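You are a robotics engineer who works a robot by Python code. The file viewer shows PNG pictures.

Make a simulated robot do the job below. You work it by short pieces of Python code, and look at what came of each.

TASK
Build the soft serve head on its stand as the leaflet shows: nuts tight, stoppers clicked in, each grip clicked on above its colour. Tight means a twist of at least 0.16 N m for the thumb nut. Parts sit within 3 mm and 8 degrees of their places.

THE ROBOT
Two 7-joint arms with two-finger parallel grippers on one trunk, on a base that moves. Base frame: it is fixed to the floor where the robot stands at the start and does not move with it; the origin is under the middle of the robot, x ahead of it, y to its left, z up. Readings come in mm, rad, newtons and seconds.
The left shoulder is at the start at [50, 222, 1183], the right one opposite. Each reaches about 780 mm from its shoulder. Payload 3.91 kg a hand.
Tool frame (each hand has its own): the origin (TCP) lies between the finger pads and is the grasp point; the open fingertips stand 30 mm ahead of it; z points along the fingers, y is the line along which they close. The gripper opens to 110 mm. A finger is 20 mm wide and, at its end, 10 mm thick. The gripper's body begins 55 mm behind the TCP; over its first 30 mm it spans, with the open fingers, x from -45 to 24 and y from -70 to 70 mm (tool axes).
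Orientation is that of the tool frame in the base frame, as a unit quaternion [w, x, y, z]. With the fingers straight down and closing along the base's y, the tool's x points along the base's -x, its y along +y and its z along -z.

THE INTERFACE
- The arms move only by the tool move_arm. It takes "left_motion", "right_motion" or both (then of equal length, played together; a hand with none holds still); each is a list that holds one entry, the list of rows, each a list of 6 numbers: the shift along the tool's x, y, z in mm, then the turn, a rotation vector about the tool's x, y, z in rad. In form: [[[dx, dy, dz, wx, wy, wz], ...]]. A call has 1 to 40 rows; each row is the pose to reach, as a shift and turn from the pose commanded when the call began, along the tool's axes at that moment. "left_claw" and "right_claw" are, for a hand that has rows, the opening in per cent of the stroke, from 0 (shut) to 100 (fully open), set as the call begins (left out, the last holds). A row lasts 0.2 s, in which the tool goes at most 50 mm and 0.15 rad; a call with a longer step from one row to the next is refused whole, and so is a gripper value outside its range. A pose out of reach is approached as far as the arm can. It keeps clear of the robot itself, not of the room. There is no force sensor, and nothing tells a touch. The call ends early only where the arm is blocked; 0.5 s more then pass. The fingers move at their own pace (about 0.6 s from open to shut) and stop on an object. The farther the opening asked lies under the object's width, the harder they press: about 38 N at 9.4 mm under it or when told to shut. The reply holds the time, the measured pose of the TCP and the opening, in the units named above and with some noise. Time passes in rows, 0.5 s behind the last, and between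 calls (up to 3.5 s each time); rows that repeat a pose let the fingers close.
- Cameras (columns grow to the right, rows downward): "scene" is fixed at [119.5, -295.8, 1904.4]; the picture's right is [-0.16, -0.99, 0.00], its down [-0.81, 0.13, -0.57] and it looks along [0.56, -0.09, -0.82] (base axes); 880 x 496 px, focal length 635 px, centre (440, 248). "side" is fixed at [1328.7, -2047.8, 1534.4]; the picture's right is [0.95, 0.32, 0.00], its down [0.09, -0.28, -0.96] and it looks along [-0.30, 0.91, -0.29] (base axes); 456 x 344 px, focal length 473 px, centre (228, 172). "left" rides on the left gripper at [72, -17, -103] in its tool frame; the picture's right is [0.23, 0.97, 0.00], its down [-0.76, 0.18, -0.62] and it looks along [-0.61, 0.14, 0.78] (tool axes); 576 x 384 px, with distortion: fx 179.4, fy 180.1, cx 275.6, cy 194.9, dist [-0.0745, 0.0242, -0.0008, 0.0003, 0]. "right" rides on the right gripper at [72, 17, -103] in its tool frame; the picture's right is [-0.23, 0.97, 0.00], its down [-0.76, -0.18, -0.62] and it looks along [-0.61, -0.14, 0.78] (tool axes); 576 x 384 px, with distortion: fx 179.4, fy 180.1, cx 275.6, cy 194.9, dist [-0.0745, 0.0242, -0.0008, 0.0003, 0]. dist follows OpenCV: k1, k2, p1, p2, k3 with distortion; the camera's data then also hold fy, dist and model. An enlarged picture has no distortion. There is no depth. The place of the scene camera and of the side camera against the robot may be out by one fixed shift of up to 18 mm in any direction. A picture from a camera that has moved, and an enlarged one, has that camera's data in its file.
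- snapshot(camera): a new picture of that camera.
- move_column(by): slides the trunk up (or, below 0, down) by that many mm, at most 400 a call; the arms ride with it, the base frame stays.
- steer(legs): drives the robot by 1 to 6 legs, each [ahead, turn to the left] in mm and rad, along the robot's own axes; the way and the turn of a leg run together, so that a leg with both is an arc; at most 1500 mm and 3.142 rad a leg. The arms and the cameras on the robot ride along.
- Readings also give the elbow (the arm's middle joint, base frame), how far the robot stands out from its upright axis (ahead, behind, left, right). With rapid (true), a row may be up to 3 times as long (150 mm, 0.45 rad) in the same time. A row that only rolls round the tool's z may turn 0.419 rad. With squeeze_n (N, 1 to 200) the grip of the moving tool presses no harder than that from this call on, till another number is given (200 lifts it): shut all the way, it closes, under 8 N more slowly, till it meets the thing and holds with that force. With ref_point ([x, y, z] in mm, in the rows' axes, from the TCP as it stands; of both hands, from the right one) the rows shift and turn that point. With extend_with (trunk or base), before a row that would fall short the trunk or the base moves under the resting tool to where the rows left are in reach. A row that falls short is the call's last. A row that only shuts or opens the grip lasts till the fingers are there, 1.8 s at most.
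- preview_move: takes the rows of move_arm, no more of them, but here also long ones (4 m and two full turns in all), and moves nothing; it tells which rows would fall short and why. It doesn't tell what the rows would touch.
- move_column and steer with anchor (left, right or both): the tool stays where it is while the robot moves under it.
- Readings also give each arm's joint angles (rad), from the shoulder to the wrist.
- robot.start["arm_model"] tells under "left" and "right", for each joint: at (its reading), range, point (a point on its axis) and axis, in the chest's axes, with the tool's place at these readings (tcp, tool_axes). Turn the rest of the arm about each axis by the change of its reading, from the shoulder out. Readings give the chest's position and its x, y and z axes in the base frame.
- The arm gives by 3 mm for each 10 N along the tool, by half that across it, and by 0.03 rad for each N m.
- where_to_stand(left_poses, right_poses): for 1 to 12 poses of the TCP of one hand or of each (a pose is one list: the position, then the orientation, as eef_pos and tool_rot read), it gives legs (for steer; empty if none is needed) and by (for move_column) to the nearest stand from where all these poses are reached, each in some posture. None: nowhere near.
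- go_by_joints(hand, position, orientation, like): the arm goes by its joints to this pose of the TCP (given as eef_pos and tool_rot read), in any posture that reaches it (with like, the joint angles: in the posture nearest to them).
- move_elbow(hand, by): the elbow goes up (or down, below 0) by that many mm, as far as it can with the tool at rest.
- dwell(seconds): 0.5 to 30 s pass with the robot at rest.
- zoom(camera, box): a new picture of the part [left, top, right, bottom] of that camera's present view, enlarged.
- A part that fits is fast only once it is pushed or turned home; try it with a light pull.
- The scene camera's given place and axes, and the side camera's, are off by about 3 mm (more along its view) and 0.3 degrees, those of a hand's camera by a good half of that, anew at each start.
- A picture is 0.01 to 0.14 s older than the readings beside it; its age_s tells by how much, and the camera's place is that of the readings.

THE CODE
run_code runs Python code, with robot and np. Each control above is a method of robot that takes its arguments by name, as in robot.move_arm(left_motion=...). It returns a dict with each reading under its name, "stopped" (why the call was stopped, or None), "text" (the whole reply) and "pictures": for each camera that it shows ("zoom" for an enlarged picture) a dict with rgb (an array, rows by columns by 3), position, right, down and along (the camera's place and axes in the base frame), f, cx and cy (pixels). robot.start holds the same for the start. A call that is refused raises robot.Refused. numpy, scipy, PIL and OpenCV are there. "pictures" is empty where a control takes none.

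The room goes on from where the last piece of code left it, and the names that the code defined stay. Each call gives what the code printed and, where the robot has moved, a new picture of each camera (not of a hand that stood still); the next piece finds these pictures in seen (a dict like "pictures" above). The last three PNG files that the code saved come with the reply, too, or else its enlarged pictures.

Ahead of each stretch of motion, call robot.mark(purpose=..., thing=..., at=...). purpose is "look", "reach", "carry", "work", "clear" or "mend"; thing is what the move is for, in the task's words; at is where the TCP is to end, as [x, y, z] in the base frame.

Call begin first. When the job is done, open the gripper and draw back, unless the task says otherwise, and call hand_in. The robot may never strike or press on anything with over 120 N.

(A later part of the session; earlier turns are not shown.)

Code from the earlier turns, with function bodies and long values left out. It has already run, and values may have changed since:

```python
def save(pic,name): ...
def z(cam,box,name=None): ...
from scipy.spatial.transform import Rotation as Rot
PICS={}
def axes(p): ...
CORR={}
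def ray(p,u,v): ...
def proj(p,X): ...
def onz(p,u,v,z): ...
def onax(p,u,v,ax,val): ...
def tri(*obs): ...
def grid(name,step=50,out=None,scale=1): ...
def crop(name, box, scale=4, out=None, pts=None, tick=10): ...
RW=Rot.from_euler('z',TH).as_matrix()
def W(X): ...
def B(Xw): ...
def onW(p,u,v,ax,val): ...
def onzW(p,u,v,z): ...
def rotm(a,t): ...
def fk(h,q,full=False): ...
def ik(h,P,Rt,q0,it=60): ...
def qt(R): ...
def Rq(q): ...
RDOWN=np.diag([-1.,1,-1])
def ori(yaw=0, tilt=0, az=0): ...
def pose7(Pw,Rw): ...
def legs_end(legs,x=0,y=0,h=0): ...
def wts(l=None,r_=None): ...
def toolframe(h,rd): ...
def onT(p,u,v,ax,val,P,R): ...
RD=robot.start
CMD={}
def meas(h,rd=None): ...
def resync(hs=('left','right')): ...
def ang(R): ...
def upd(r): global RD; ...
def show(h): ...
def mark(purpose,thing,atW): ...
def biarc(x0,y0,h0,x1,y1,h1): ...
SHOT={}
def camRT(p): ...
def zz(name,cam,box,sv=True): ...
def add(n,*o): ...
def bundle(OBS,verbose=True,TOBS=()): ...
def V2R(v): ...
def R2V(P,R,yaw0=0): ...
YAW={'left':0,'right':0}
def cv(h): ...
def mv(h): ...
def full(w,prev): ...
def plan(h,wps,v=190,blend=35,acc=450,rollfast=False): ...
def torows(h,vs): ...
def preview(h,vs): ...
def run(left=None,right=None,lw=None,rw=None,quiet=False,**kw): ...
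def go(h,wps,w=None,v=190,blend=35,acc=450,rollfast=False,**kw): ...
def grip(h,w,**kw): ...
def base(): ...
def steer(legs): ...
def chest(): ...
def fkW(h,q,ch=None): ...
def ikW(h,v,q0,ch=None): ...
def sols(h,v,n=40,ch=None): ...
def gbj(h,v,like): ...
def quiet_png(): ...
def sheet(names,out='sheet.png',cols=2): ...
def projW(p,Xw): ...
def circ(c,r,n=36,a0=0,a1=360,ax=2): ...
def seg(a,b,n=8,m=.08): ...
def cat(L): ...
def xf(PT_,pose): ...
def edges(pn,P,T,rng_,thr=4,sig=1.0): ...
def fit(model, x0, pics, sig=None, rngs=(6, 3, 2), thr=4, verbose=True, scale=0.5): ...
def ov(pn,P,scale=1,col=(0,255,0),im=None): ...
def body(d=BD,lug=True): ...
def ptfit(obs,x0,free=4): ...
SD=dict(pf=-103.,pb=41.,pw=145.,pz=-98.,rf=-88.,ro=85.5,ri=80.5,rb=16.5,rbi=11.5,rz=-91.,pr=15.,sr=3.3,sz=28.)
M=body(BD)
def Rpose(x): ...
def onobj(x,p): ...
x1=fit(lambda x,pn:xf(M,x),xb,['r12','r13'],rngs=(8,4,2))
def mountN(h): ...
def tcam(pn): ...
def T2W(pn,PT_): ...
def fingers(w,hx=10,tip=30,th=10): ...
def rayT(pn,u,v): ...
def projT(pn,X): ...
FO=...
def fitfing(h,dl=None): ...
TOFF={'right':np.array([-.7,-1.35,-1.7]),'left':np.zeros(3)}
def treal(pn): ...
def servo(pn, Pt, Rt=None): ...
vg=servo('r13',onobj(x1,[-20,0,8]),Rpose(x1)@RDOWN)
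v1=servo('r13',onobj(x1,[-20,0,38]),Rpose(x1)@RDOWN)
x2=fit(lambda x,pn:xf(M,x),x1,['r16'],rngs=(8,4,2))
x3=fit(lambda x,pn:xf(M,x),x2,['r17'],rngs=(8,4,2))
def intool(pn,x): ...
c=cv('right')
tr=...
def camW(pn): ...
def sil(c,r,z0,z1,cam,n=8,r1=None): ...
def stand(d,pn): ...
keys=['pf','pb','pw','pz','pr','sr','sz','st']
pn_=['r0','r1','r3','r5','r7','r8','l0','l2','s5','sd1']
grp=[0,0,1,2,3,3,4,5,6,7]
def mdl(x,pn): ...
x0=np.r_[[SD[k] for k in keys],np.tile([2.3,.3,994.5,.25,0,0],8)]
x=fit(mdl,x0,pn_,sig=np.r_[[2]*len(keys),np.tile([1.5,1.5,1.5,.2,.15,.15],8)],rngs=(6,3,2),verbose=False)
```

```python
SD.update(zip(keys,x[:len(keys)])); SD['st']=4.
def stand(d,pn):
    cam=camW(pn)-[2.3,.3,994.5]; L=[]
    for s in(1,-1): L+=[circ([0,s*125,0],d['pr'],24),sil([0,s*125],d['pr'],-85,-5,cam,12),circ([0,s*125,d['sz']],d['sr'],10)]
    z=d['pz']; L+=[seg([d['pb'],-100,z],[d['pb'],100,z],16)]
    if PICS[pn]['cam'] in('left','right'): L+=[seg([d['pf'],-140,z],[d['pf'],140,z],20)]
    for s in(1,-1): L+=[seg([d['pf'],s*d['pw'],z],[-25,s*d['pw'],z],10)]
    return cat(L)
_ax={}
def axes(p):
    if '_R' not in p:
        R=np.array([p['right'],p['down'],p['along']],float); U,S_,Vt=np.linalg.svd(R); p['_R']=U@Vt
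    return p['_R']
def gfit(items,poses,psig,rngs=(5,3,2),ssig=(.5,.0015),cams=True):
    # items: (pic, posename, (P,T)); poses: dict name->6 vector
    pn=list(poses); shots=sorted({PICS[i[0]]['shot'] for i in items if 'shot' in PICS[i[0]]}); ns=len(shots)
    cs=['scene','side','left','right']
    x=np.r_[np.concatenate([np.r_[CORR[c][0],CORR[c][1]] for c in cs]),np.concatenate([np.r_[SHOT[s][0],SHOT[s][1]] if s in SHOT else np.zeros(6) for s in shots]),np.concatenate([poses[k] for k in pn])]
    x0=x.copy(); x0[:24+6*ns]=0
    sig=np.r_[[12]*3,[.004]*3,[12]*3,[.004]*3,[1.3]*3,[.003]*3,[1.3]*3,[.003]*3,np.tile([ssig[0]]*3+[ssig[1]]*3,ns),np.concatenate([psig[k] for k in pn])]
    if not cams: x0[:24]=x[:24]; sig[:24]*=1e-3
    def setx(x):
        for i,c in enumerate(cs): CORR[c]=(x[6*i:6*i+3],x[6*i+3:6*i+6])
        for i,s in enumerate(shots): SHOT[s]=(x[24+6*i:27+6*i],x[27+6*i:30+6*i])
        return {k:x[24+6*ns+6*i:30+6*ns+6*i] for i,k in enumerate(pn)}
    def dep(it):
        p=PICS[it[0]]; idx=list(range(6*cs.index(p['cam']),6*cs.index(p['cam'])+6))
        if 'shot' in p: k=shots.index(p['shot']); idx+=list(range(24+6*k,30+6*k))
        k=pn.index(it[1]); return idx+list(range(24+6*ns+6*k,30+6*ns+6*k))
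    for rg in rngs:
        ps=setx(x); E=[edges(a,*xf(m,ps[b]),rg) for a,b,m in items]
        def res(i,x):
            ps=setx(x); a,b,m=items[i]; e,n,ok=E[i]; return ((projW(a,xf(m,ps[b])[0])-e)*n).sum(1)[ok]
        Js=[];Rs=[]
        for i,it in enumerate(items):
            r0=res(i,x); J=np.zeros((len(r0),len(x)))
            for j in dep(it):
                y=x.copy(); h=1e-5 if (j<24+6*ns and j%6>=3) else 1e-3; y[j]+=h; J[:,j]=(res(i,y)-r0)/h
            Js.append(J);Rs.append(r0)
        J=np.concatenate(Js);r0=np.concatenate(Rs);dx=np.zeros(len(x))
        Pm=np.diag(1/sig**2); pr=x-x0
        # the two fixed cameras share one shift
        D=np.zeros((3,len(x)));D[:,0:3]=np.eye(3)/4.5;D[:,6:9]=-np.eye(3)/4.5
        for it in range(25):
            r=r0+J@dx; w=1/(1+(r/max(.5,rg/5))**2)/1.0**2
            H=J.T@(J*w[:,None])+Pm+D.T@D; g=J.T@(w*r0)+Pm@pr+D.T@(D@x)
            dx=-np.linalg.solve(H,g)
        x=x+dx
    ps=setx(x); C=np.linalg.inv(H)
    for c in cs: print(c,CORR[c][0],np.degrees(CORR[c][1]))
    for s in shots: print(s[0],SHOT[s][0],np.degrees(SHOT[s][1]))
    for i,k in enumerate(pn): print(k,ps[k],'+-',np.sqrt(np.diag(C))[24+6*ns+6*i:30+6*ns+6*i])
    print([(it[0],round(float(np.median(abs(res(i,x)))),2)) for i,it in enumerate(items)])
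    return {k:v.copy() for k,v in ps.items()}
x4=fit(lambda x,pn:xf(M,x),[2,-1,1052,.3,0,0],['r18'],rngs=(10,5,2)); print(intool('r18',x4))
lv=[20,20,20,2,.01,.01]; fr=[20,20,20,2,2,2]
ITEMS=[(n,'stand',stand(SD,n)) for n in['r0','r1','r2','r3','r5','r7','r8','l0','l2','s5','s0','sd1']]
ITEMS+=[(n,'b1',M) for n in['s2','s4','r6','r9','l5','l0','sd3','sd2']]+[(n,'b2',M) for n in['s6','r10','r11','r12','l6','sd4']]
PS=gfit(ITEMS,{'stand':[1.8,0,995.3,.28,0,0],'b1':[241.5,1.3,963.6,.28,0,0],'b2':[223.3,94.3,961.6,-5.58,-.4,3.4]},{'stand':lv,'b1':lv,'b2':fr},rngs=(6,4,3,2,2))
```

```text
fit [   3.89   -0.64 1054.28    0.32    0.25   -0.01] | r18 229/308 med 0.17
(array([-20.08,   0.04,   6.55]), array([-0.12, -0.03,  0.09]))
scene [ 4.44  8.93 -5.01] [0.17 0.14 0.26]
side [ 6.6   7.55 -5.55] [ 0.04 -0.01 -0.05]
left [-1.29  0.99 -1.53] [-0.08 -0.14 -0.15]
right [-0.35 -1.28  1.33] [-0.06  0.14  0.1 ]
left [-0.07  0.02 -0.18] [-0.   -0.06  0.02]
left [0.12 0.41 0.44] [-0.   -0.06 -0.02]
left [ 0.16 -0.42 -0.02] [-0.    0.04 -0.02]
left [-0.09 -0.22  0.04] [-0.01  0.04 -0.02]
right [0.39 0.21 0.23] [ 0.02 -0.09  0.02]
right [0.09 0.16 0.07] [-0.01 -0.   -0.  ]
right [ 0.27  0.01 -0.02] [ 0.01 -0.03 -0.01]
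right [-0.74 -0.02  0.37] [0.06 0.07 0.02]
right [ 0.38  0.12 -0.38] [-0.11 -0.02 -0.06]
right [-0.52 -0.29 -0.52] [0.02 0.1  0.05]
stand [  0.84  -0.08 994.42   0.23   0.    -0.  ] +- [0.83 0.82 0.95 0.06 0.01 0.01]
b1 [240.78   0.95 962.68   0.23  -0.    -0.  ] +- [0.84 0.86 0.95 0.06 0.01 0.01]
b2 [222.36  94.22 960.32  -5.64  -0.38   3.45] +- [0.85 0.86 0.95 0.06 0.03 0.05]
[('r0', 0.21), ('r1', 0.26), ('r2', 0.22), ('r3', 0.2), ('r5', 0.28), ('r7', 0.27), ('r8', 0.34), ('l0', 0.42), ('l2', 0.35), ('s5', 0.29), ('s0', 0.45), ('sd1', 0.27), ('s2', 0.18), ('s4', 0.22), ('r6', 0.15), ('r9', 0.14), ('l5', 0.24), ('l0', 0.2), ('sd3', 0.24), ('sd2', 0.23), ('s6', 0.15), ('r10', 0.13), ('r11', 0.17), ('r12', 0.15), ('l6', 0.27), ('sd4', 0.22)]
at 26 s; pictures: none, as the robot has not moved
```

```python
import inspect
FO['left']=[('lf1',109.7,-1,1,433,80),('lf1',109.7,-1,-1,436,152),('l4',109.7,1,1,478,180),('l4',109.7,1,-1,441,245)]
TOFF={'right':np.zeros(3),'left':np.zeros(3)}
def tcam(pn):
    p=PICS[pn] if isinstance(pn,str) else pn; A,c=mountN(p['cam']); R=axes(p); cpos=np.array(p['position'],float); s=p.get('shot')
    if s in SHOT: cpos=cpos+SHOT[s][0]; R=Rot.from_rotvec(SHOT[s][1]).as_matrix()@R
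    R=RW.T@R.T@A
    return W(cpos)-R@c,R
def tie(h,dl=1.):
    x=fitfing(h,dl); A,c=mountN(h); CORR[h]=(CORR[h][0]-A@x[:3],CORR[h][1]); print(h,'mount shift',CORR[h][0])
tie('right');tie('left')
src=None
def gfit(items,poses,psig,rngs=(5,3,2),ssig=(.5,.0015),cams=True,verbose=True,hs=.25):
    pn=list(poses); shots=sorted({PICS[i[0]]['shot'] for i in items if 'shot' in PICS[i[0]]}); ns=len(shots)
    cs=['scene','side','left','right']
    x=np.r_[np.concatenate([np.r_[CORR[c][0],CORR[c][1]] for c in cs]),np.concatenate([np.r_[SHOT[s][0],SHOT[s][1]] if s in SHOT else np.zeros(6) for s in shots]+[np.zeros(0)]),np.concatenate([poses[k] for k in pn])]
    x0=x.copy(); x0[:24+6*ns]=0; x0[12:15]=x[12:15]; x0[18:21]=x[18:21]
    sig=np.r_[[12]*3,[.004]*3,[12]*3,[.004]*3,[hs]*3,[.003]*3,[hs]*3,[.003]*3,np.tile([ssig[0]]*3+[ssig[1]]*3,ns),np.concatenate([psig[k] for k in pn])]
    if not cams: x0[:24]=x[:24]; sig[:24]*=1e-3
    def setx(x):
        for i,c in enumerate(cs): CORR[c]=(x[6*i:6*i+3],x[6*i+3:6*i+6])
        for i,s in enumerate(shots): SHOT[s]=(x[24+6*i:27+6*i],x[27+6*i:30+6*i])
        return {k:x[24+6*ns+6*i:30+6*ns+6*i] for i,k in enumerate(pn)}
    def dep(it):
        p=PICS[it[0]]; idx=list(range(6*cs.index(p['cam']),6*cs.index(p['cam'])+6)) if cams else []
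        if 'shot' in p: k=shots.index(p['shot']); idx+=list(range(24+6*k,30+6*k))
        k=pn.index(it[1]); return idx+list(range(24+6*ns+6*k,30+6*ns+6*k))
    for rg in rngs:
        ps=setx(x); E=[edges(a,*xf(m,ps[b]),rg) for a,b,m in items]
        def res(i,x):
            ps=setx(x); a,b,m=items[i]; e,n,ok=E[i]; return ((projW(a,xf(m,ps[b])[0])-e)*n).sum(1)[ok]
        Js=[];Rs=[]
        for i,it in enumerate(items):
            r0=res(i,x); J=np.zeros((len(r0),len(x)))
            for j in dep(it):
                y=x.copy(); h=1e-5 if (j<24+6*ns and j%6>=3) else 1e-3; y[j]+=h; J[:,j]=(res(i,y)-r0)/h
            Js.append(J);Rs.append(r0)
        J=np.concatenate(Js);r0=np.concatenate(Rs);dx=np.zeros(len(x))
        Pm=np.diag(1/sig**2); pr=x-x0
        D=np.zeros((3,len(x)));D[:,0:3]=np.eye(3)/4.5;D[:,6:9]=-np.eye(3)/4.5
        for it in range(25):
            r=r0+J@dx; w=1/(1+(r/max(.5,rg/5))**2)
            H=J.T@(J*w[:,None])+Pm+D.T@D; g=J.T@(w*r0)+Pm@pr+D.T@(D@x)
            dx=-np.linalg.solve(H,g)
        x=x+dx
    ps=setx(x); C=np.linalg.inv(H)
    if verbose:
        if cams:
            for c in cs: print(c,CORR[c][0],np.degrees(CORR[c][1]))
        for s in shots: print(' shot',s[0],SHOT[s][0],np.degrees(SHOT[s][1]))
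        for i,k in enumerate(pn): print(k,ps[k],'+-',np.sqrt(np.diag(C))[24+6*ns+6*i:30+6*ns+6*i])
        print([(it[0],round(float(np.median(abs(np.r_[res(i,x),9]))),2)) for i,it in enumerate(items)])
    setx(x)
    return {k:v.copy() for k,v in ps.items()}
for i in range(2):
    PS=gfit(ITEMS,PS,{'stand':lv,'b1':lv,'b2':fr},rngs=(6,3,2),verbose=i==1); tie('right');tie('left')
for pics in (['r18'],['s7'],['l7'],['sd5'],['s7','sd5','l7']):
    x4=fit(lambda x,pn:xf(M,x),[2.5,0,1053,.3,0.2,0],pics,rngs=(8,4,2),sig=[5,5,5,1,.3,.3])
    if pics==['r18']: print(intool('r18',x4))
sheet([ov(n,xf(M,x4)[0]) for n in['s7','sd5','l7']])
```

```text
right [-0.38 -1.8   0.66  9.68  1.  ] [-0.36  1.12 -1.13  0.98  0.25 -0.12 -0.17 -3.23 -0.74 -0.97  0.24  1.2   1.41 -0.61  0.96  2.22]
right mount shift [ 1.32 -1.48  0.34]
left [-0.31 -1.54 -0.43  9.29  1.  ] [ 0.85  1.39 -1.72  3.13 -1.02 -2.15  2.08 -2.45]
left mount shift [ 0.27  0.76 -1.17]
right [ 0.   -0.1   0.16  9.68  1.  ] [-0.35  1.06 -1.13  0.93  0.22 -0.06 -0.21 -3.17 -0.77 -0.92  0.2   1.26  1.41 -0.66  0.94  2.18]
right mount shift [ 1.32 -1.48  0.32]
left [-0.09 -0.06 -0.18  9.29  1.  ] [ 0.8   1.33 -1.76  3.06 -1.04 -2.08  2.03 -2.39]
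left mount shift [ 0.34  0.69 -1.18]
scene [ 4.32 10.6  -4.58] [0.17 0.14 0.27]
side [ 6.9   9.4  -4.95] [ 0.04  0.   -0.05]
left [ 0.31  0.79 -1.28] [-0.05 -0.12 -0.12]
right [ 1.24 -1.58  0.44] [-0.06  0.14  0.12]
 shot left [ 0.05 -0.01 -0.08] [ 0.01 -0.06  0.03]
 shot left [-0.01  0.47  0.4 ] [-0.02 -0.06 -0.05]
 shot left [ 0.2  -0.35  0.11] [ 0.01  0.05 -0.01]
 shot left [-0.03 -0.17  0.15] [-0.    0.04 -0.01]
 shot right [0.57 0.16 0.13] [ 0.03 -0.09  0.02]
 shot right [0.02 0.13 0.07] [-0.02  0.    0.  ]
 shot right [ 0.5   0.   -0.09] [ 0.02 -0.03 -0.01]
 shot right [-0.84 -0.07  0.32] [0.06 0.07 0.03]
 shot right [ 0.31  0.1  -0.42] [-0.11 -0.02 -0.06]
 shot right [-0.78 -0.3  -0.57] [0.   0.1  0.05]
stand [  0.35   1.55 994.9    0.24   0.01  -0.  ] +- [0.31 0.3  0.3  0.05 0.01 0.01]
b1 [240.31   2.64 963.15   0.24  -0.01  -0.01] +- [0.31 0.38 0.31 0.05 0.01 0.01]
b2 [221.87  95.9  960.78  -5.63  -0.39   3.45] +- [0.31 0.37 0.31 0.06 0.03 0.05]
[('r0', 0.23), ('r1', 0.26), ('r2', 0.21), ('r3', 0.2), ('r5', 0.28), ('r7', 0.25), ('r8', 0.37), ('l0', 0.35), ('l2', 0.47), ('s5', 0.28), ('s0', 0.45), ('sd1', 0.28), ('s2', 0.18), ('s4', 0.22), ('r6', 0.15), ('r9', 0.13), ('l5', 0.24), ('l0', 0.23), ('sd3', 0.24), ('sd2', 0.23), ('s6', 0.15), ('r10', 0.13), ('r11', 0.17), ('r12', 0.15), ('l6', 0.26), ('sd4', 0.22)]
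right [ 0.01 -0.08  0.15  9.68  1.  ] [-0.35  1.05 -1.13  0.93  0.22 -0.05 -0.21 -3.17 -0.77 -0.91  0.2   1.26  1.41 -0.67  0.94  2.18]
right mount shift [ 1.32 -1.49  0.32]
left [-0.04 -0.03 -0.15  9.29  1.  ] [ 0.8   1.32 -1.76  3.05 -1.04 -2.06  2.02 -2.38]
left mount shift [ 0.35  0.67 -1.18]
fit [   2.46    0.86 1053.9     0.29    0.28    0.05] | r18 229/308 med 0.17
(array([-20.05,   0.1 ,   6.44]), array([-0.15,  0.03,  0.12]))
fit [   1.55   -0.04 1053.33    0.37    0.24    0.02] | s7 224/308 med 0.18
fit [   2.69    0.82 1054.4     0.34    0.54    0.24] | l7 94/308 med 0.14
fit [  -3.04    5.13 1051.84    0.08    0.27    0.11] | sd5 220/308 med 0.25
fit [   2.17   -0.07 1053.71   -0.03    0.25   -0.38] | s7 161/308 med 0.57; sd5 218/308 med 0.33; l7 76/308 med 0.54
at 26 s; pictures: sheet.png
```

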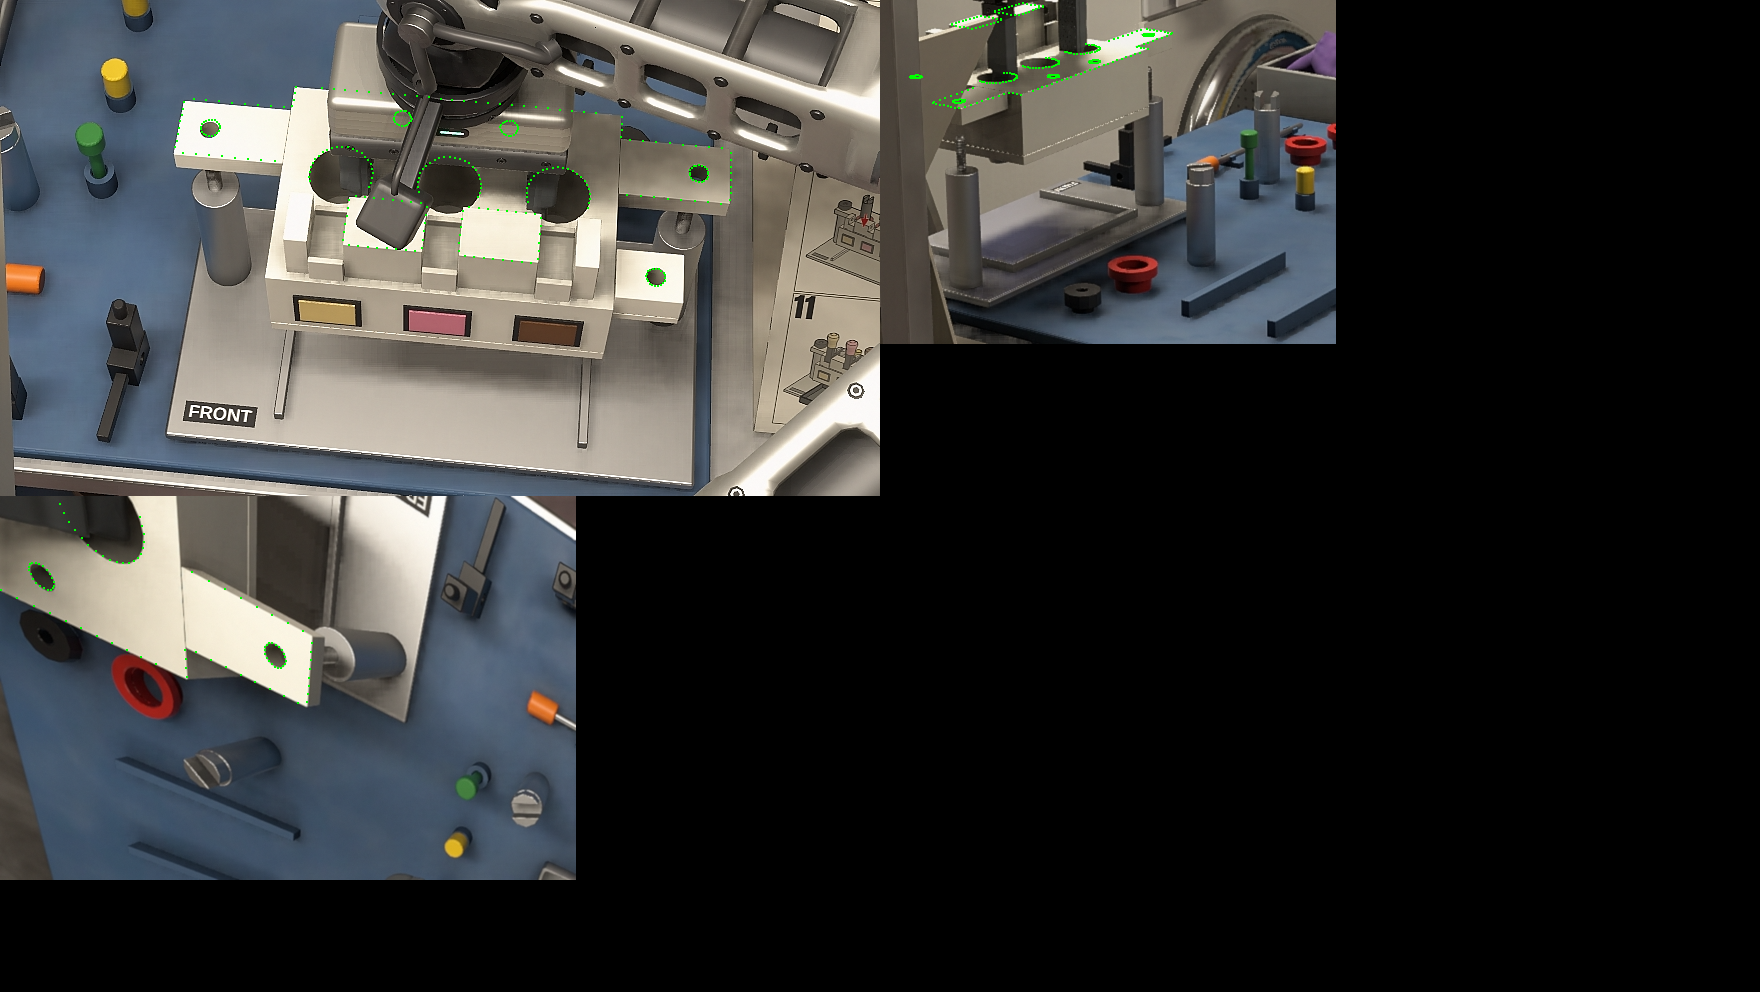

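```python
ST=PS['stand'].copy(); ST[4:]=0
c=cv('right'); go('right',[c+[-1.6,1.3,-12.5,0,0,0]],v=40)
CNT=[0]
def nm(p):
    CNT[0]+=1; return '%s_%d'%(p,CNT[0])
fx=[1e-3]*6
def mbody(x0):
    a=nm('r');b=nm('s');c=nm('sd');d=nm('l')
    zz(a,'right',[40,0,540,290],sv=False); zz(b,'scene',[345,265,555,415],sv=False); zz(c,'side',[150,150,226,212],sv=False); zz(d,'left',[60,0,260,140],sv=False)
    for n in (a,b,d): x=fit(lambda x,pn:xf(M,x),x0,[n],rngs=(8,4,2),sig=[5,5,5,1,.3,.3])
    x=fit(lambda x,pn:xf(M,x),x0,[a],rngs=(8,4,2),sig=[5,5,5,1,.3,.3],verbose=False)
    its=[(n,'b',M) for n in(a,b,c,d)]+[(n,'st',stand(SD,n)) for n in(a,b,c,d)]
    ps=gfit(its,{'b':x,'st':ST},{'b':fr,'st':fx},rngs=(4,3,2),cams=False)
    sheet([ov(n,np.r_[xf(M,ps['b'])[0],xf(stand(SD,n),ST)[0]]) for n in(a,b,c,d)])
    print('holes minus studs',onobj(ps['b'],[0,125,-14])-onobj(ST,[0,125,28.3]),onobj(ps['b'],[0,-125,-14])-onobj(ST,[0,-125,28.3]))
    return ps['b']
x5=mbody([.4,1.5,1041,.3,.25,0])
```

```text
right W [ -18.89    0.76 1046.9 ] err [ 0.71 -0.84 -0.6 ] rot err(deg) [0.   0.   0.17] w 77.7 q [ 2.14  1.07 -2.02  2.17 -1.32  1.48 -1.9 ] elb [-131. -263. 1261.] chest z 1182.8 t 26.8
fit [   1.2     1.7  1039.13    0.42    0.11    0.11] | r_1 231/308 med 0.17
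fit [   0.46    1.87 1040.45    0.41    0.24    0.04] | s_2 220/308 med 0.20
fit [   1.32    2.59 1042.03    0.35    0.44    0.34] | l_4 96/308 med 0.14
 shot left [-0.61  0.09 -0.61] [-0.1  -0.04 -0.02]
 shot right [-0.66  0.3   1.28] [-0.03 -0.   -0.05]
b [   0.44    1.81 1040.44    0.36    0.16    0.09] +- [0.06 0.05 0.06 0.03 0.04 0.07]
st [  0.35   1.55 994.9    0.24   0.    -0.  ] +- [0. 0. 0. 0. 0. 0.]
[('r_1', 0.21), ('s_2', 0.22), ('sd_3', 0.31), ('l_4', 0.16), ('r_1', 0.29), ('s_2', 0.3), ('sd_3', 0.48), ('l_4', 0.32)]
holes minus studs [-0.19  0.3   3.59] [0.33 0.3  2.89]
at 27 s; pictures: scene, right, side, sheet.png
```

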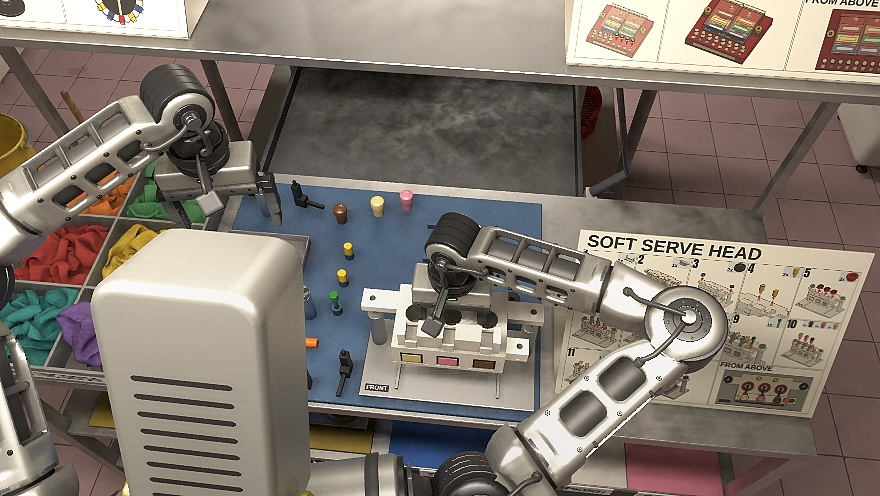

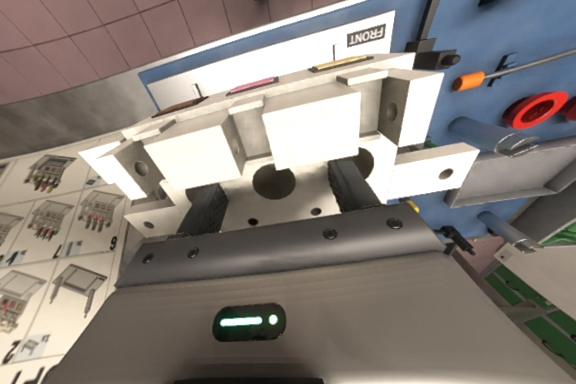

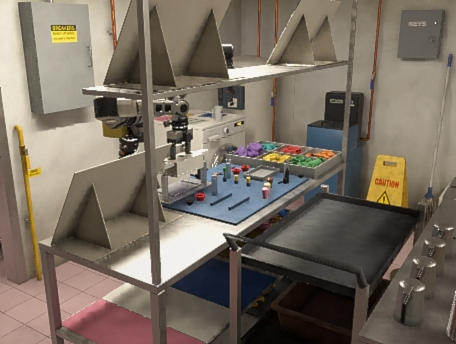

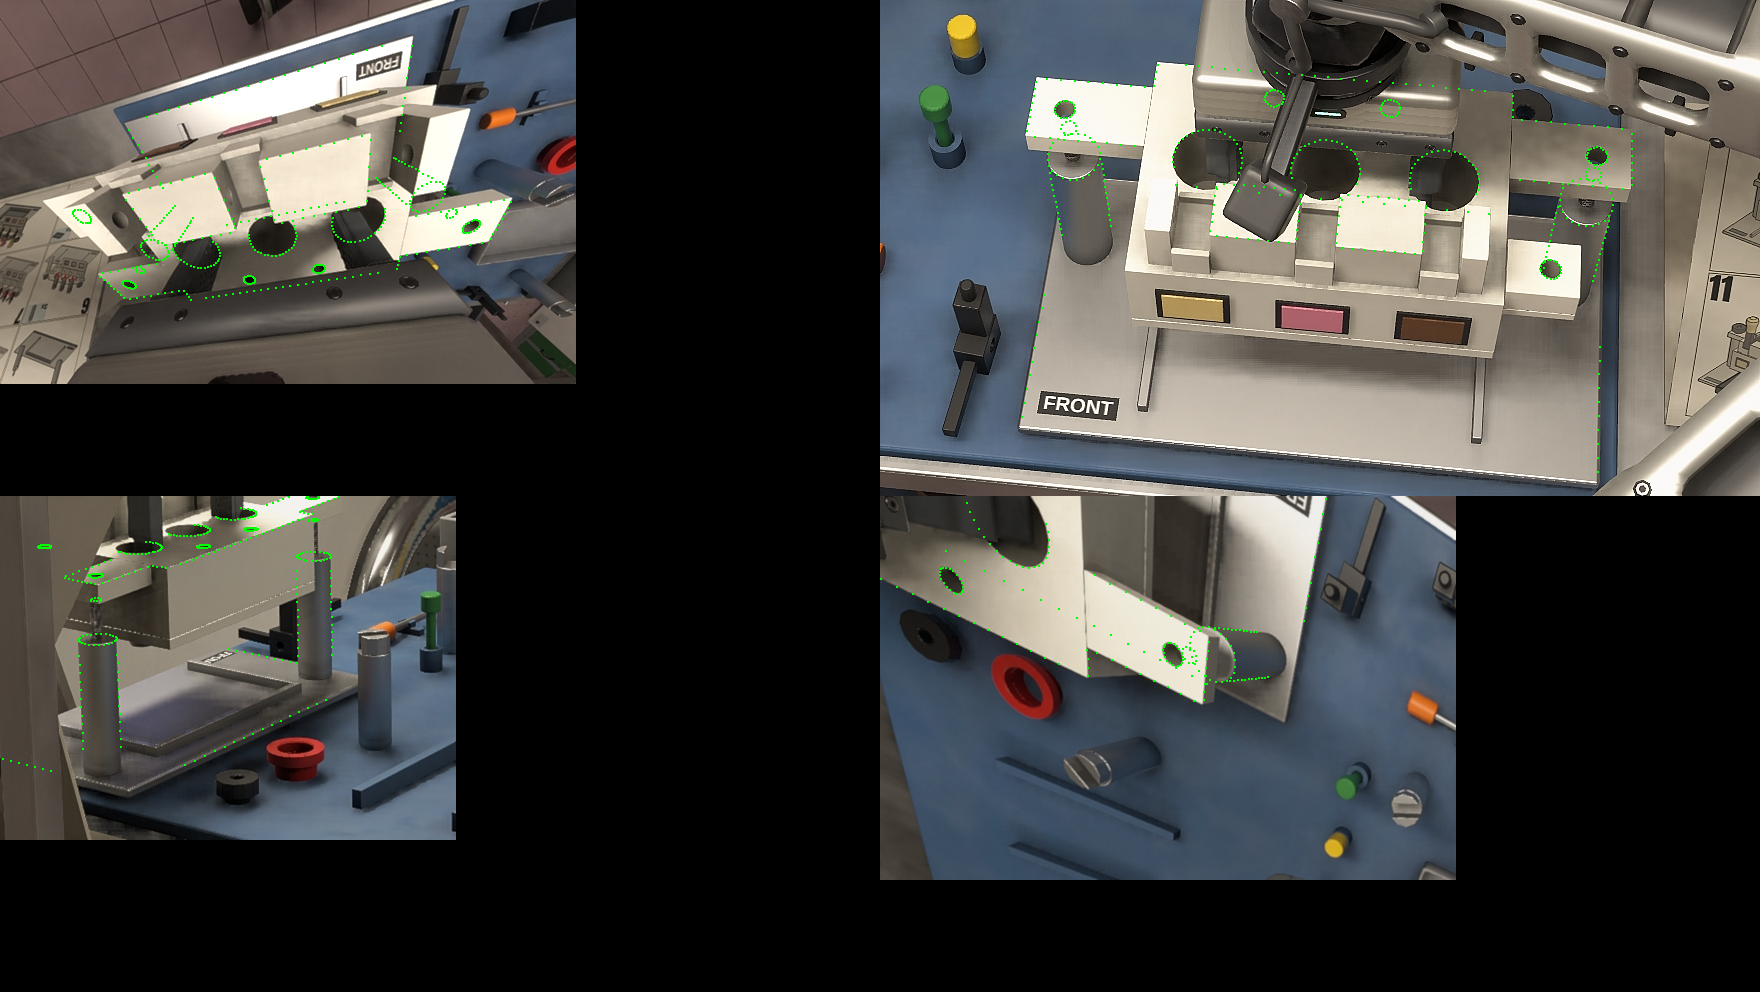

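```python
c=cv('right'); go('right',[c+[0,-.3,-10,-.1,0,0]],v=25)
a=nm('s'); zz(a,'scene',[345,265,555,415],sv=False); x6=fit(lambda x,pn:xf(M,x),x5-[0,0,10,0,0,0],[a],rngs=(8,4,2),sig=[5,5,5,1,1,1])
if abs(x6[2]-(x5[2]-10))<2.5 and abs(x6[4])<.8:
    c=cv('right'); go('right',[c+[0,0,-(x6[2]-1008.9)-.7,0,0,0]],v=35)
    x7=mbody([.4,1.6,1009,.3,0,0])
```

```text
right W [ -19.14    1.31 1038.5 ] err [0.46 0.01 1.  ] rot err(deg) [0.   0.   0.27] w 77.7 q [ 2.12  1.08 -2.03  2.17 -1.35  1.46 -1.9 ] elb [-127. -266. 1260.] chest z 1182.8 t 27.7
fit [   0.54    1.07 1030.85    0.4     0.18    0.02] | s_5 211/308 med 0.18
right W [ -19.83    1.96 1016.4 ] err [-0.23  0.66  1.55] rot err(deg) [-0.23 -0.03  0.27] w 77.7 q [ 2.06  1.08 -2.05  2.19 -1.41  1.41 -1.88] elb [-121. -267. 1251.] chest z 1182.9 t 28.9
fit [   0.12    1.32 1009.63    0.33   -0.     -0.11] | r_6 214/308 med 0.19
fit [  -0.22    2.24 1008.97    0.39    0.03   -0.09] | s_7 205/308 med 0.23
fit [   0.28    3.33 1011.38    0.34    0.42    0.16] | l_9 97/308 med 0.12
 shot left [-0.42 -0.06 -0.62] [-0.11 -0.05 -0.02]
 shot right [-0.11  0.85 -0.39] [-0.09  0.01  0.03]
b [  -0.31    2.15 1009.1     0.34   -0.04   -0.09] +- [0.05 0.05 0.05 0.03 0.03 0.07]
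st [  0.35   1.55 994.9    0.24   0.    -0.  ] +- [0. 0. 0. 0. 0. 0.]
[('r_6', 0.22), ('s_7', 0.24), ('sd_8', 0.31), ('l_9', 0.18), ('r_6', 0.34), ('s_7', 0.28), ('sd_8', 0.86), ('l_9', 0.42)]
holes minus studs [ -0.84   0.59 -28.19] [ -0.42   0.59 -28.01]
at 29 s; pictures: scene, right, side, sheet.png
```

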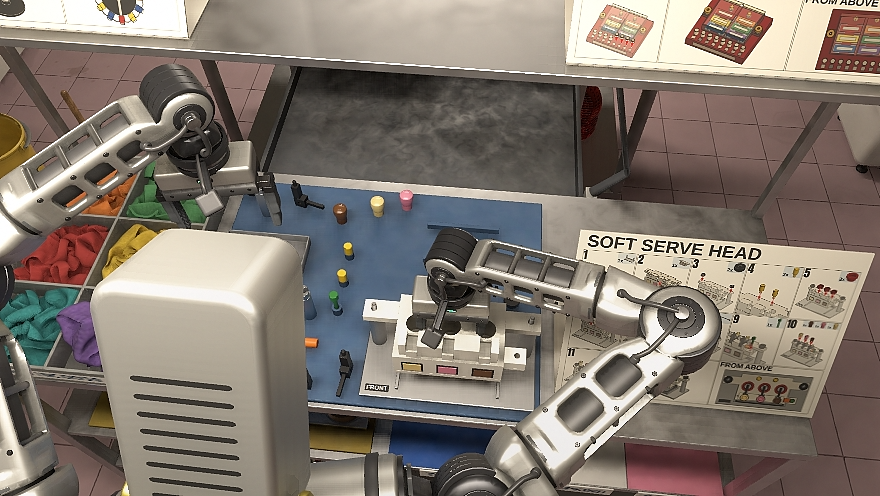

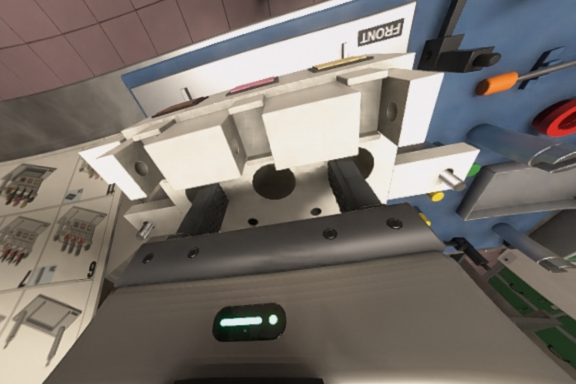

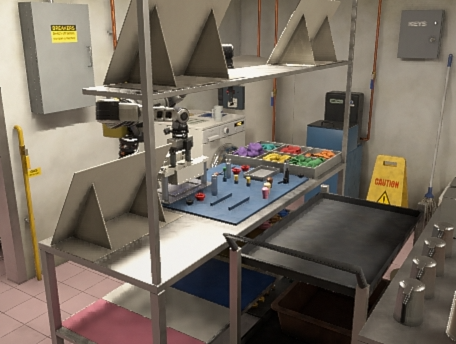

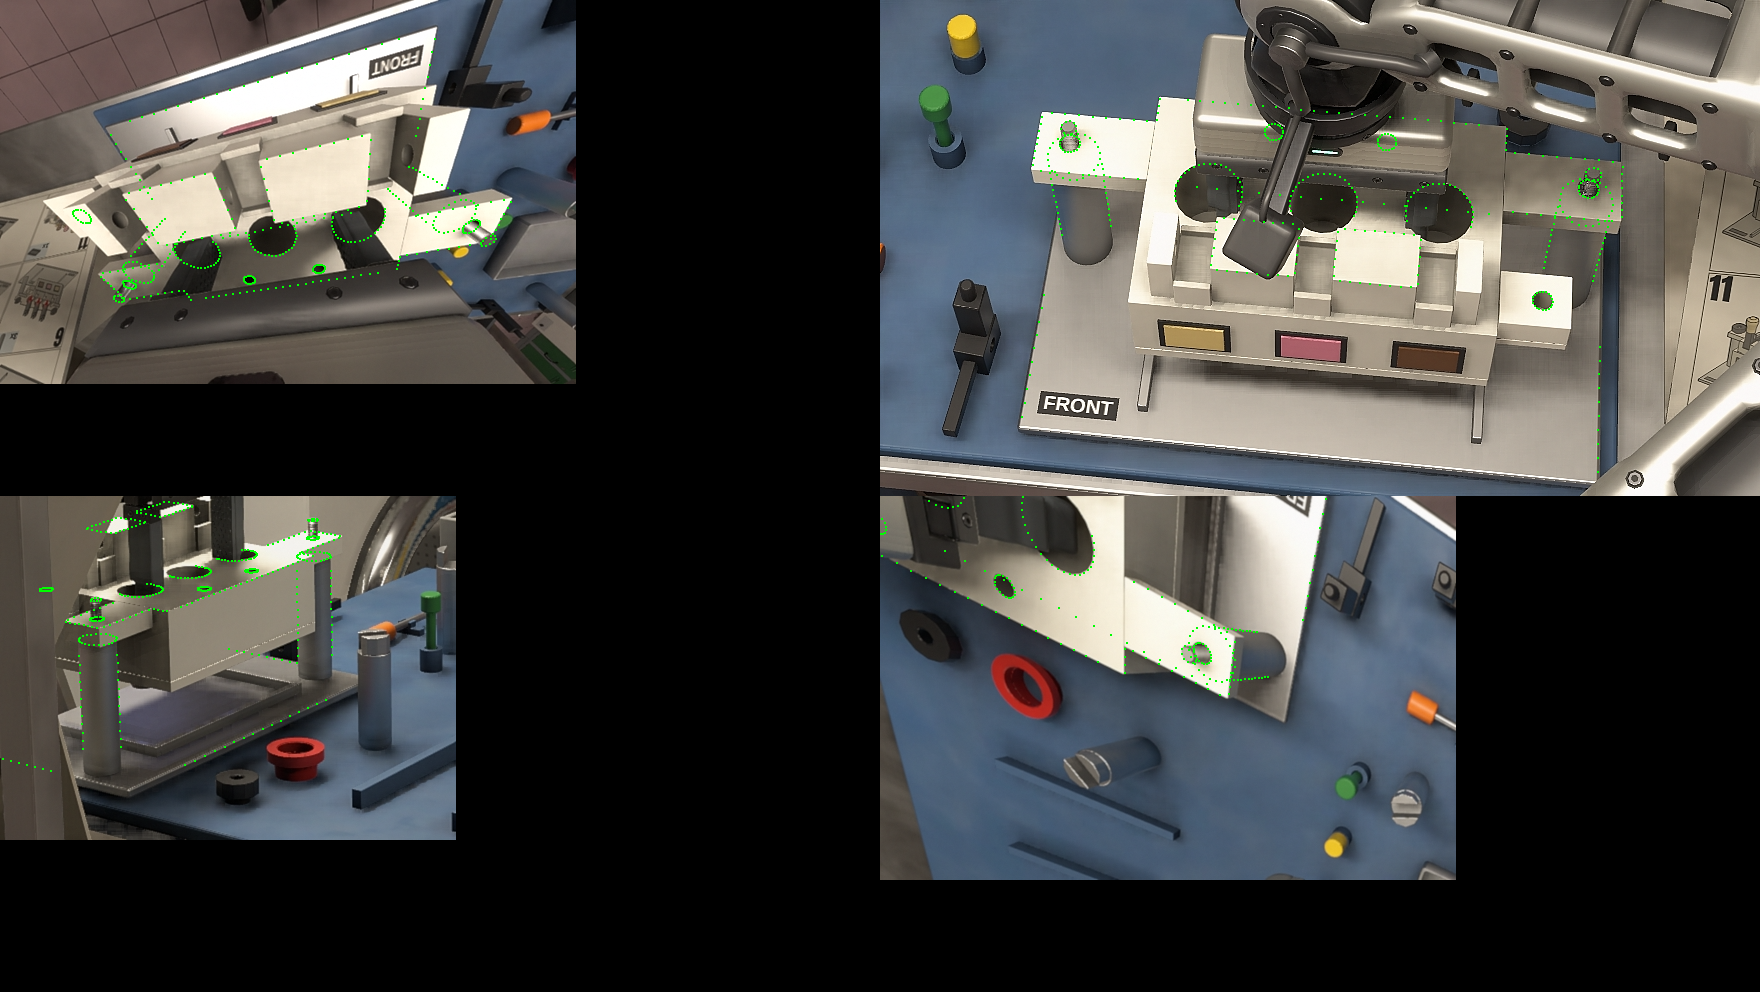

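```python
mark('clear','head body',[-19,1,1075])
grip('right',99)
a=nm('r'); zz(a,'right',[40,0,540,290],sv=False); x8=fit(lambda x,pn:xf(M,x),x7,[a],rngs=(12,6,3,2)); print(intool(a,x8))
b=nm('s'); zz(b,'scene',[345,265,555,415],sv=False); x8=fit(lambda x,pn:xf(M,x),x8,[b],rngs=(8,4,2))
# nut dimensions and place from earlier pictures
def nutm(x,pn):
    cam=camW(pn); return cat([circ([x[0],x[1],x[2]],x[3],36),circ([x[0],x[1],x[2]],x[4],16)])
xn=fit(nutm,[99,-98.5,906,13.7,4.3],['r7','r9','r6','s0','l5','sd1','r3'],rngs=(6,3,2))
zz('n1','scene',[492,280,532,315]); zz('n2','side',[176,194,206,212])
```

```text
right W [ -19.25    2.11 1015.2 ] err [0.35 0.81 0.35] rot err(deg) [-0.13  0.1   0.27] w 98.8 q [ 2.08  1.07 -2.08  2.19 -1.4   1.4  -1.88] elb [-124. -263. 1248.] chest z 1181.8 t 30.2
fit [   0.11    2.92 1010.06   -0.01   -0.17   -0.92] | r_10 127/308 med 0.53
(array([-19.48,   0.45,   3.93]), array([-0.03, -0.9 ,  0.44]))
fit [  -0.74    1.99 1011.17    0.24   -0.01   -7.88] | s_11 205/308 med 0.24
fit [ 99.07 -98.63 906.99  14.7    4.48] | r7 40/52 med 0.38; r9 41/52 med 0.39; r6 40/52 med 0.50; s0 42/52 med 0.47; l5 44/52 med 0.34; sd1 50/52 med 0.16; r3 46/52 med 0.18
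at 30 s; pictures: scene, right, side, n1.png, n2.png
```

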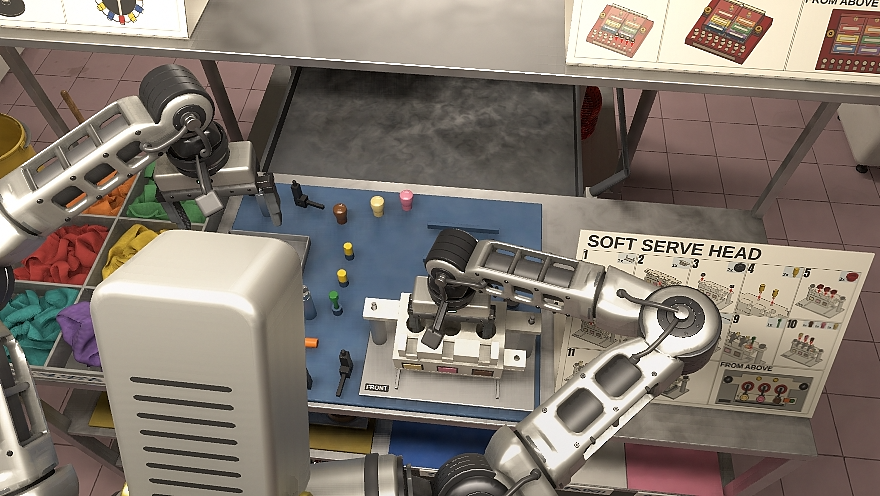

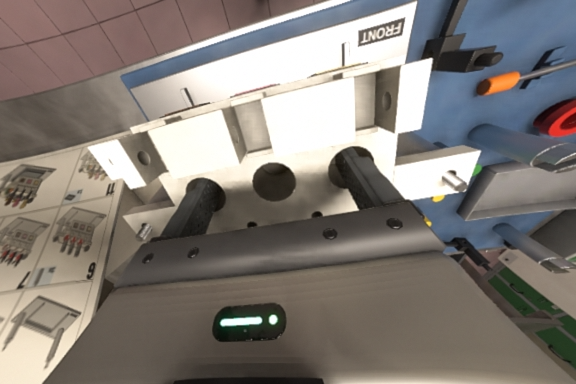

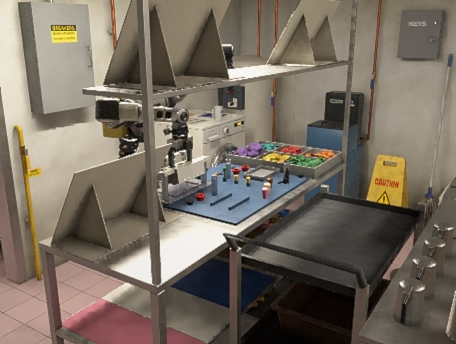

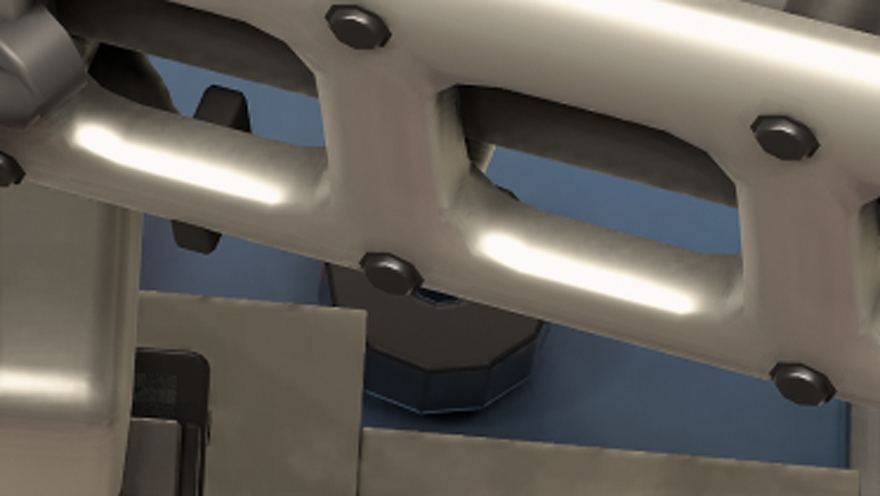

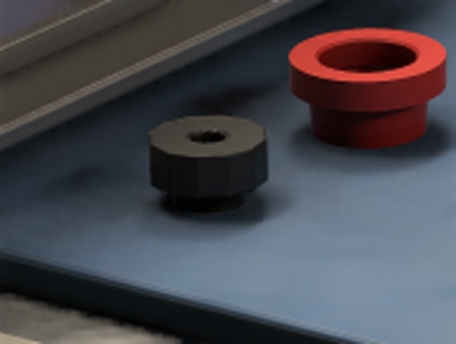

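```python
def segd(a,b,c,d,n=40):
    t=np.linspace(0,1,n)[:,None];A=a+(b-a)*t;C=c+(d-c)*t; return np.sqrt(((A[:,None]-C[None])**2).sum(-1).min())
LE=[(np.array([-65.,-181,892]),np.array([89.,-179,1142])),(np.array([89.,-179,1142]),np.array([89.,-600,1142]))]
def clear(h,q):
    P,R,pts=fkW(h,q); 
    return dict(forearm=round(min(segd(pts[3],pts[5],*e) for e in LE)),hand=round(min(segd(pts[5],P-R[:,2]*60,*e) for e in LE)),elbow=pts[3].round().tolist())
def simq(h,tr):
    q=np.array(RD[h+'_joint angles']); out=[]
    for v in tr: q,e=ikW(h,v,q); out.append(q)
    return out
c=cv('right'); go('right',[c+[-2,0,55,0,0,0]],v=110)
mark('reach','thumb nut',[99,-98.6,926])
tr=plan('right',[[40,-50,1090,-90,0,0],[99,-92,1075,-180],[99,-98.6,1030],[99,-98.6,965]],blend=[30,25,10,0])
print(len(tr)); preview('right',tr+[np.array([99,-98.6,926,-180,0,0])])
for q in simq('right',tr+[np.array([99,-98.6,926,-180,0,0])])[::3]: print(q,clear('right',q))
```

```text
right W [ -22.82    1.16 1070.9 ] err [-1.22 -0.14  1.05] rot err(deg) [-0.11 -0.01  0.27] w 98.8 q [ 2.18  1.07 -1.98  2.16 -1.27  1.53 -1.9 ] elb [-133. -265. 1267.] chest z 1181.8 t 31.5
34
preview right right hand would fall short: row 30, 31, 32, 33, 34, 35 (row 30: joint 7 at its end (1 is at the shoulder); short by 9.0 mm and 2.531 rad; another posture of the arm reaches the last pose; with extend_with the robot looks for a place from which the rows are in reach)
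[ 2.18  1.08 -1.98  2.15 -1.27  1.53 -1.88] {'forearm': 209, 'hand': 200, 'elbow': [-132.0, -266.0, 1265.0]}
[ 2.2   1.09 -2.01  2.11 -1.26  1.55 -1.63] {'forearm': 203, 'hand': 187, 'elbow': [-136.0, -269.0, 1265.0]}
[ 2.22  1.1  -2.03  2.05 -1.26  1.56 -1.34] {'forearm': 197, 'hand': 173, 'elbow': [-139.0, -271.0, 1266.0]}
[ 2.24  1.1  -2.06  2.   -1.26  1.57 -1.06] {'forearm': 190, 'hand': 159, 'elbow': [-142.0, -272.0, 1267.0]}
[ 2.26  1.1  -2.08  1.94 -1.26  1.58 -0.78] {'forearm': 184, 'hand': 144, 'elbow': [-143.0, -273.0, 1269.0]}
[ 2.27  1.1  -2.11  1.89 -1.26  1.58 -0.53] {'forearm': 178, 'hand': 133, 'elbow': [-143.0, -273.0, 1271.0]}
[ 2.27  1.09 -2.14  1.83 -1.26  1.56 -0.24] {'forearm': 168, 'hand': 121, 'elbow': [-142.0, -271.0, 1271.0]}
[ 2.27  1.08 -2.17  1.78 -1.26  1.55  0.05] {'forearm': 159, 'hand': 109, 'elbow': [-140.0, -269.0, 1272.0]}
[ 2.27  1.07 -2.2   1.72 -1.26  1.53  0.34] {'forearm': 150, 'hand': 98, 'elbow': [-138.0, -267.0, 1274.0]}
[ 2.26  1.05 -2.22  1.65 -1.25  1.52  0.63] {'forearm': 142, 'hand': 89, 'elbow': [-135.0, -263.0, 1275.0]}
[ 2.17  1.08 -2.27  1.67 -1.31  1.39  0.7 ] {'forearm': 98, 'hand': 81, 'elbow': [-131.0, -267.0, 1259.0]}
[ 2.05  1.07 -2.31  1.67 -1.37  1.25  0.71] {'forearm': 65, 'hand': 81, 'elbow': [-121.0, -263.0, 1243.0]}
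at 31 s; pictures: scene, right, side
```

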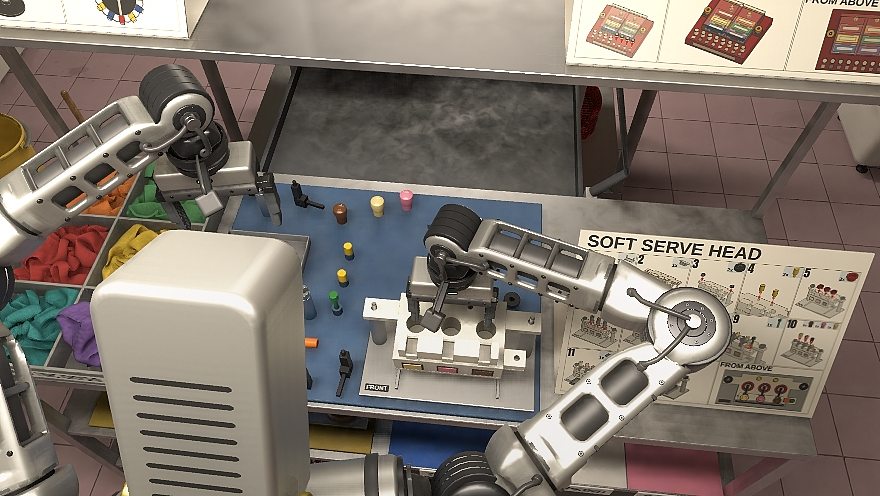

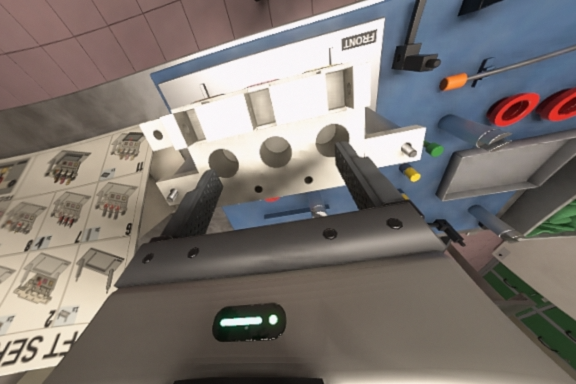

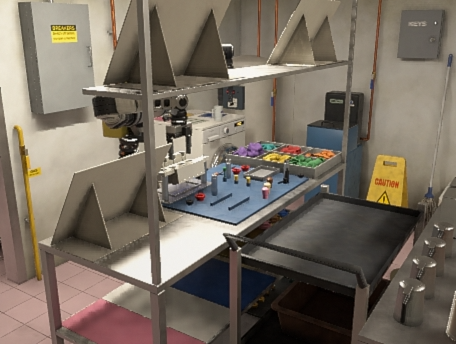

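```python
def torows(h,vs):
    P0,R0=CMD[h]; out=[]; prev=np.zeros(3)
    for v in vs:
        rv=ang(R0.T@V2R(v)); n=np.linalg.norm(rv)
        if n>1e-6:
            cands=[rv*(1+k*2*np.pi/n) for k in(-1,0,1)]; rv=min(cands,key=lambda c:np.linalg.norm(c-prev))
        prev=rv; out.append([float(x) for x in np.r_[(v[:3]-P0)@R0,rv]])
    return out
for v in ([99,-98.6,926,-180,0,0],):
    for q in sorted(sols('right',v,60),key=lambda q:q[2]):
        if q[1]<1.6 and q[1]>0 and q[5]>0: print(q,clear('right',q))
```

```text
[ 2.09  0.96 -2.54  1.65 -1.28  1.04  0.69] {'forearm': 58, 'hand': 84, 'elbow': [-107.0, -244.0, 1257.0]}
[ 2.08  0.98 -2.51  1.65 -1.3   1.06  0.7 ] {'forearm': 58, 'hand': 83, 'elbow': [-108.0, -247.0, 1253.0]}
[ 1.69  1.13 -1.95  1.65 -1.54  1.3   0.74] {'forearm': 51, 'hand': 84, 'elbow': [-120.0, -270.0, 1192.0]}
[ 1.64  1.13 -1.88  1.65 -1.56  1.32  0.74] {'forearm': 50, 'hand': 84, 'elbow': [-121.0, -272.0, 1186.0]}
[ 1.63  1.14 -1.86  1.65 -1.57  1.33  0.74] {'forearm': 50, 'hand': 84, 'elbow': [-121.0, -272.0, 1184.0]}
[ 1.56  1.14 -1.77  1.65 -1.59  1.36  0.74] {'forearm': 49, 'hand': 83, 'elbow': [-123.0, -273.0, 1176.0]}
[ 1.44  1.15 -1.62  1.65 -1.64  1.41  0.74] {'forearm': 49, 'hand': 84, 'elbow': [-125.0, -274.0, 1163.0]}
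[ 1.19  1.14 -1.28  1.65 -1.73  1.52  0.72] {'forearm': 47, 'hand': 83, 'elbow': [-130.0, -274.0, 1134.0]}
[ 1.02  1.11 -1.06  1.65 -1.8   1.6   0.71] {'forearm': 46, 'hand': 84, 'elbow': [-133.0, -271.0, 1113.0]}
[ 0.64  0.88 -0.45  1.65 -2.1   1.89  0.59] {'forearm': 47, 'hand': 83, 'elbow': [-141.0, -238.0, 1036.0]}
[ 0.6   0.81 -0.34  1.65 -2.19  1.95  0.54] {'forearm': 49, 'hand': 83, 'elbow': [-142.0, -225.0, 1020.0]}
[ 0.58  0.77 -0.29  1.65 -2.24  1.99  0.51] {'forearm': 50, 'hand': 83, 'elbow': [-142.0, -217.0, 1011.0]}
[ 0.58  0.77 -0.29  1.65 -2.24  1.99  0.51] {'forearm': 50, 'hand': 83, 'elbow': [-142.0, -217.0, 1011.0]}
at 31 s; pictures: none, as the robot has not moved
```

```python
c0,A0=chest()
for hd in (-17,-20,-23):
    A=Rot.from_euler('z',hd,degrees=True).as_matrix(); ch=(c0,A)
    q,e=ikW('right',[99,-98.6,926,-180,0,0],[1.8,.6,-2,1,-1.3,1.3,.7],ch); P,R,pts=fkW('right',q,ch)
    print(hd,q,round(e,1),round(min(segd(pts[3],pts[5],*e) for e in LE)),pts[3].round())
r=robot.steer(legs=[[0,float(np.radians(-20-13.2))]],anchor='both'); upd(r); print(r['text']); base(); show('left'); show('right')
```

```text
-17 [ 1.62  0.19 -1.97  0.95 -1.3   1.29  0.41] 0.0 68 [-164. -193. 1190.]
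-20 [ 1.6   0.09 -1.95  0.84 -1.29  1.31  0.36] 0.0 71 [-170. -179. 1184.]
-23 [ 1.58 -0.02 -1.94  0.72 -1.28  1.34  0.3 ] 0.3 73 [-176. -162. 1177.]
time: 37.1
left_eef_pos: [673.2, -87.4, 1241.8]
left_tool_rot: [0.003, 0.013, 1.0, 0.001]
left_width: 109.7
left_joint angles: [2.393, 1.047, -1.712, 1.843, -1.0, 1.998, -1.669]
left_elbow: [639.5, 169.3, 1304.3]
right_eef_pos: [579.8, -373.7, 1070.2]
right_tool_rot: [-0.003, 0.125, 0.992, -0.001]
right_width: 98.8
right_joint angles: [1.97, 0.243, -1.82, 1.581, -1.18, 1.433, -2.234]
right_elbow: [342.3, -529.9, 1291.1]
trunk travel left (down, up): [-425.0, 57.0]
robot x, y, heading: [235.9, -123.1, -0.61]
stands out: [474.0, 293.0, 535.0, 336.0]
chest position: [234.1, -123.1, 1182.9]
chest axes: [[0.8215, -0.5702, 0.0], [0.5702, 0.8215, 0.0001], [0.0, -0.0001, 1.0]]
base W [-416.71  156.79] heading -20.113648916424186 out [474.0, 293.0, 535.0, 336.0]
left W [  -3.13  303.28 1241.8 ] err [-0.85  1.64 -1.8 ] rot err(deg) [ 0.17 -0.19  0.23] w 109.7 q [ 2.39  1.05 -1.71  1.84 -1.    2.   -1.67] elb [-101.  543. 1304.] chest z 1182.9 t 37.1
right W [ -20.1     2.61 1070.2 ] err [1.5  1.31 0.35] rot err(deg) [-0.16  0.33  0.27] w 98.8 q [ 1.97  0.24 -1.82  1.58 -1.18  1.43 -2.23] elb [-210. -209. 1291.] chest z 1182.9 t 37.1
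at 37 s; pictures: scene, side
```

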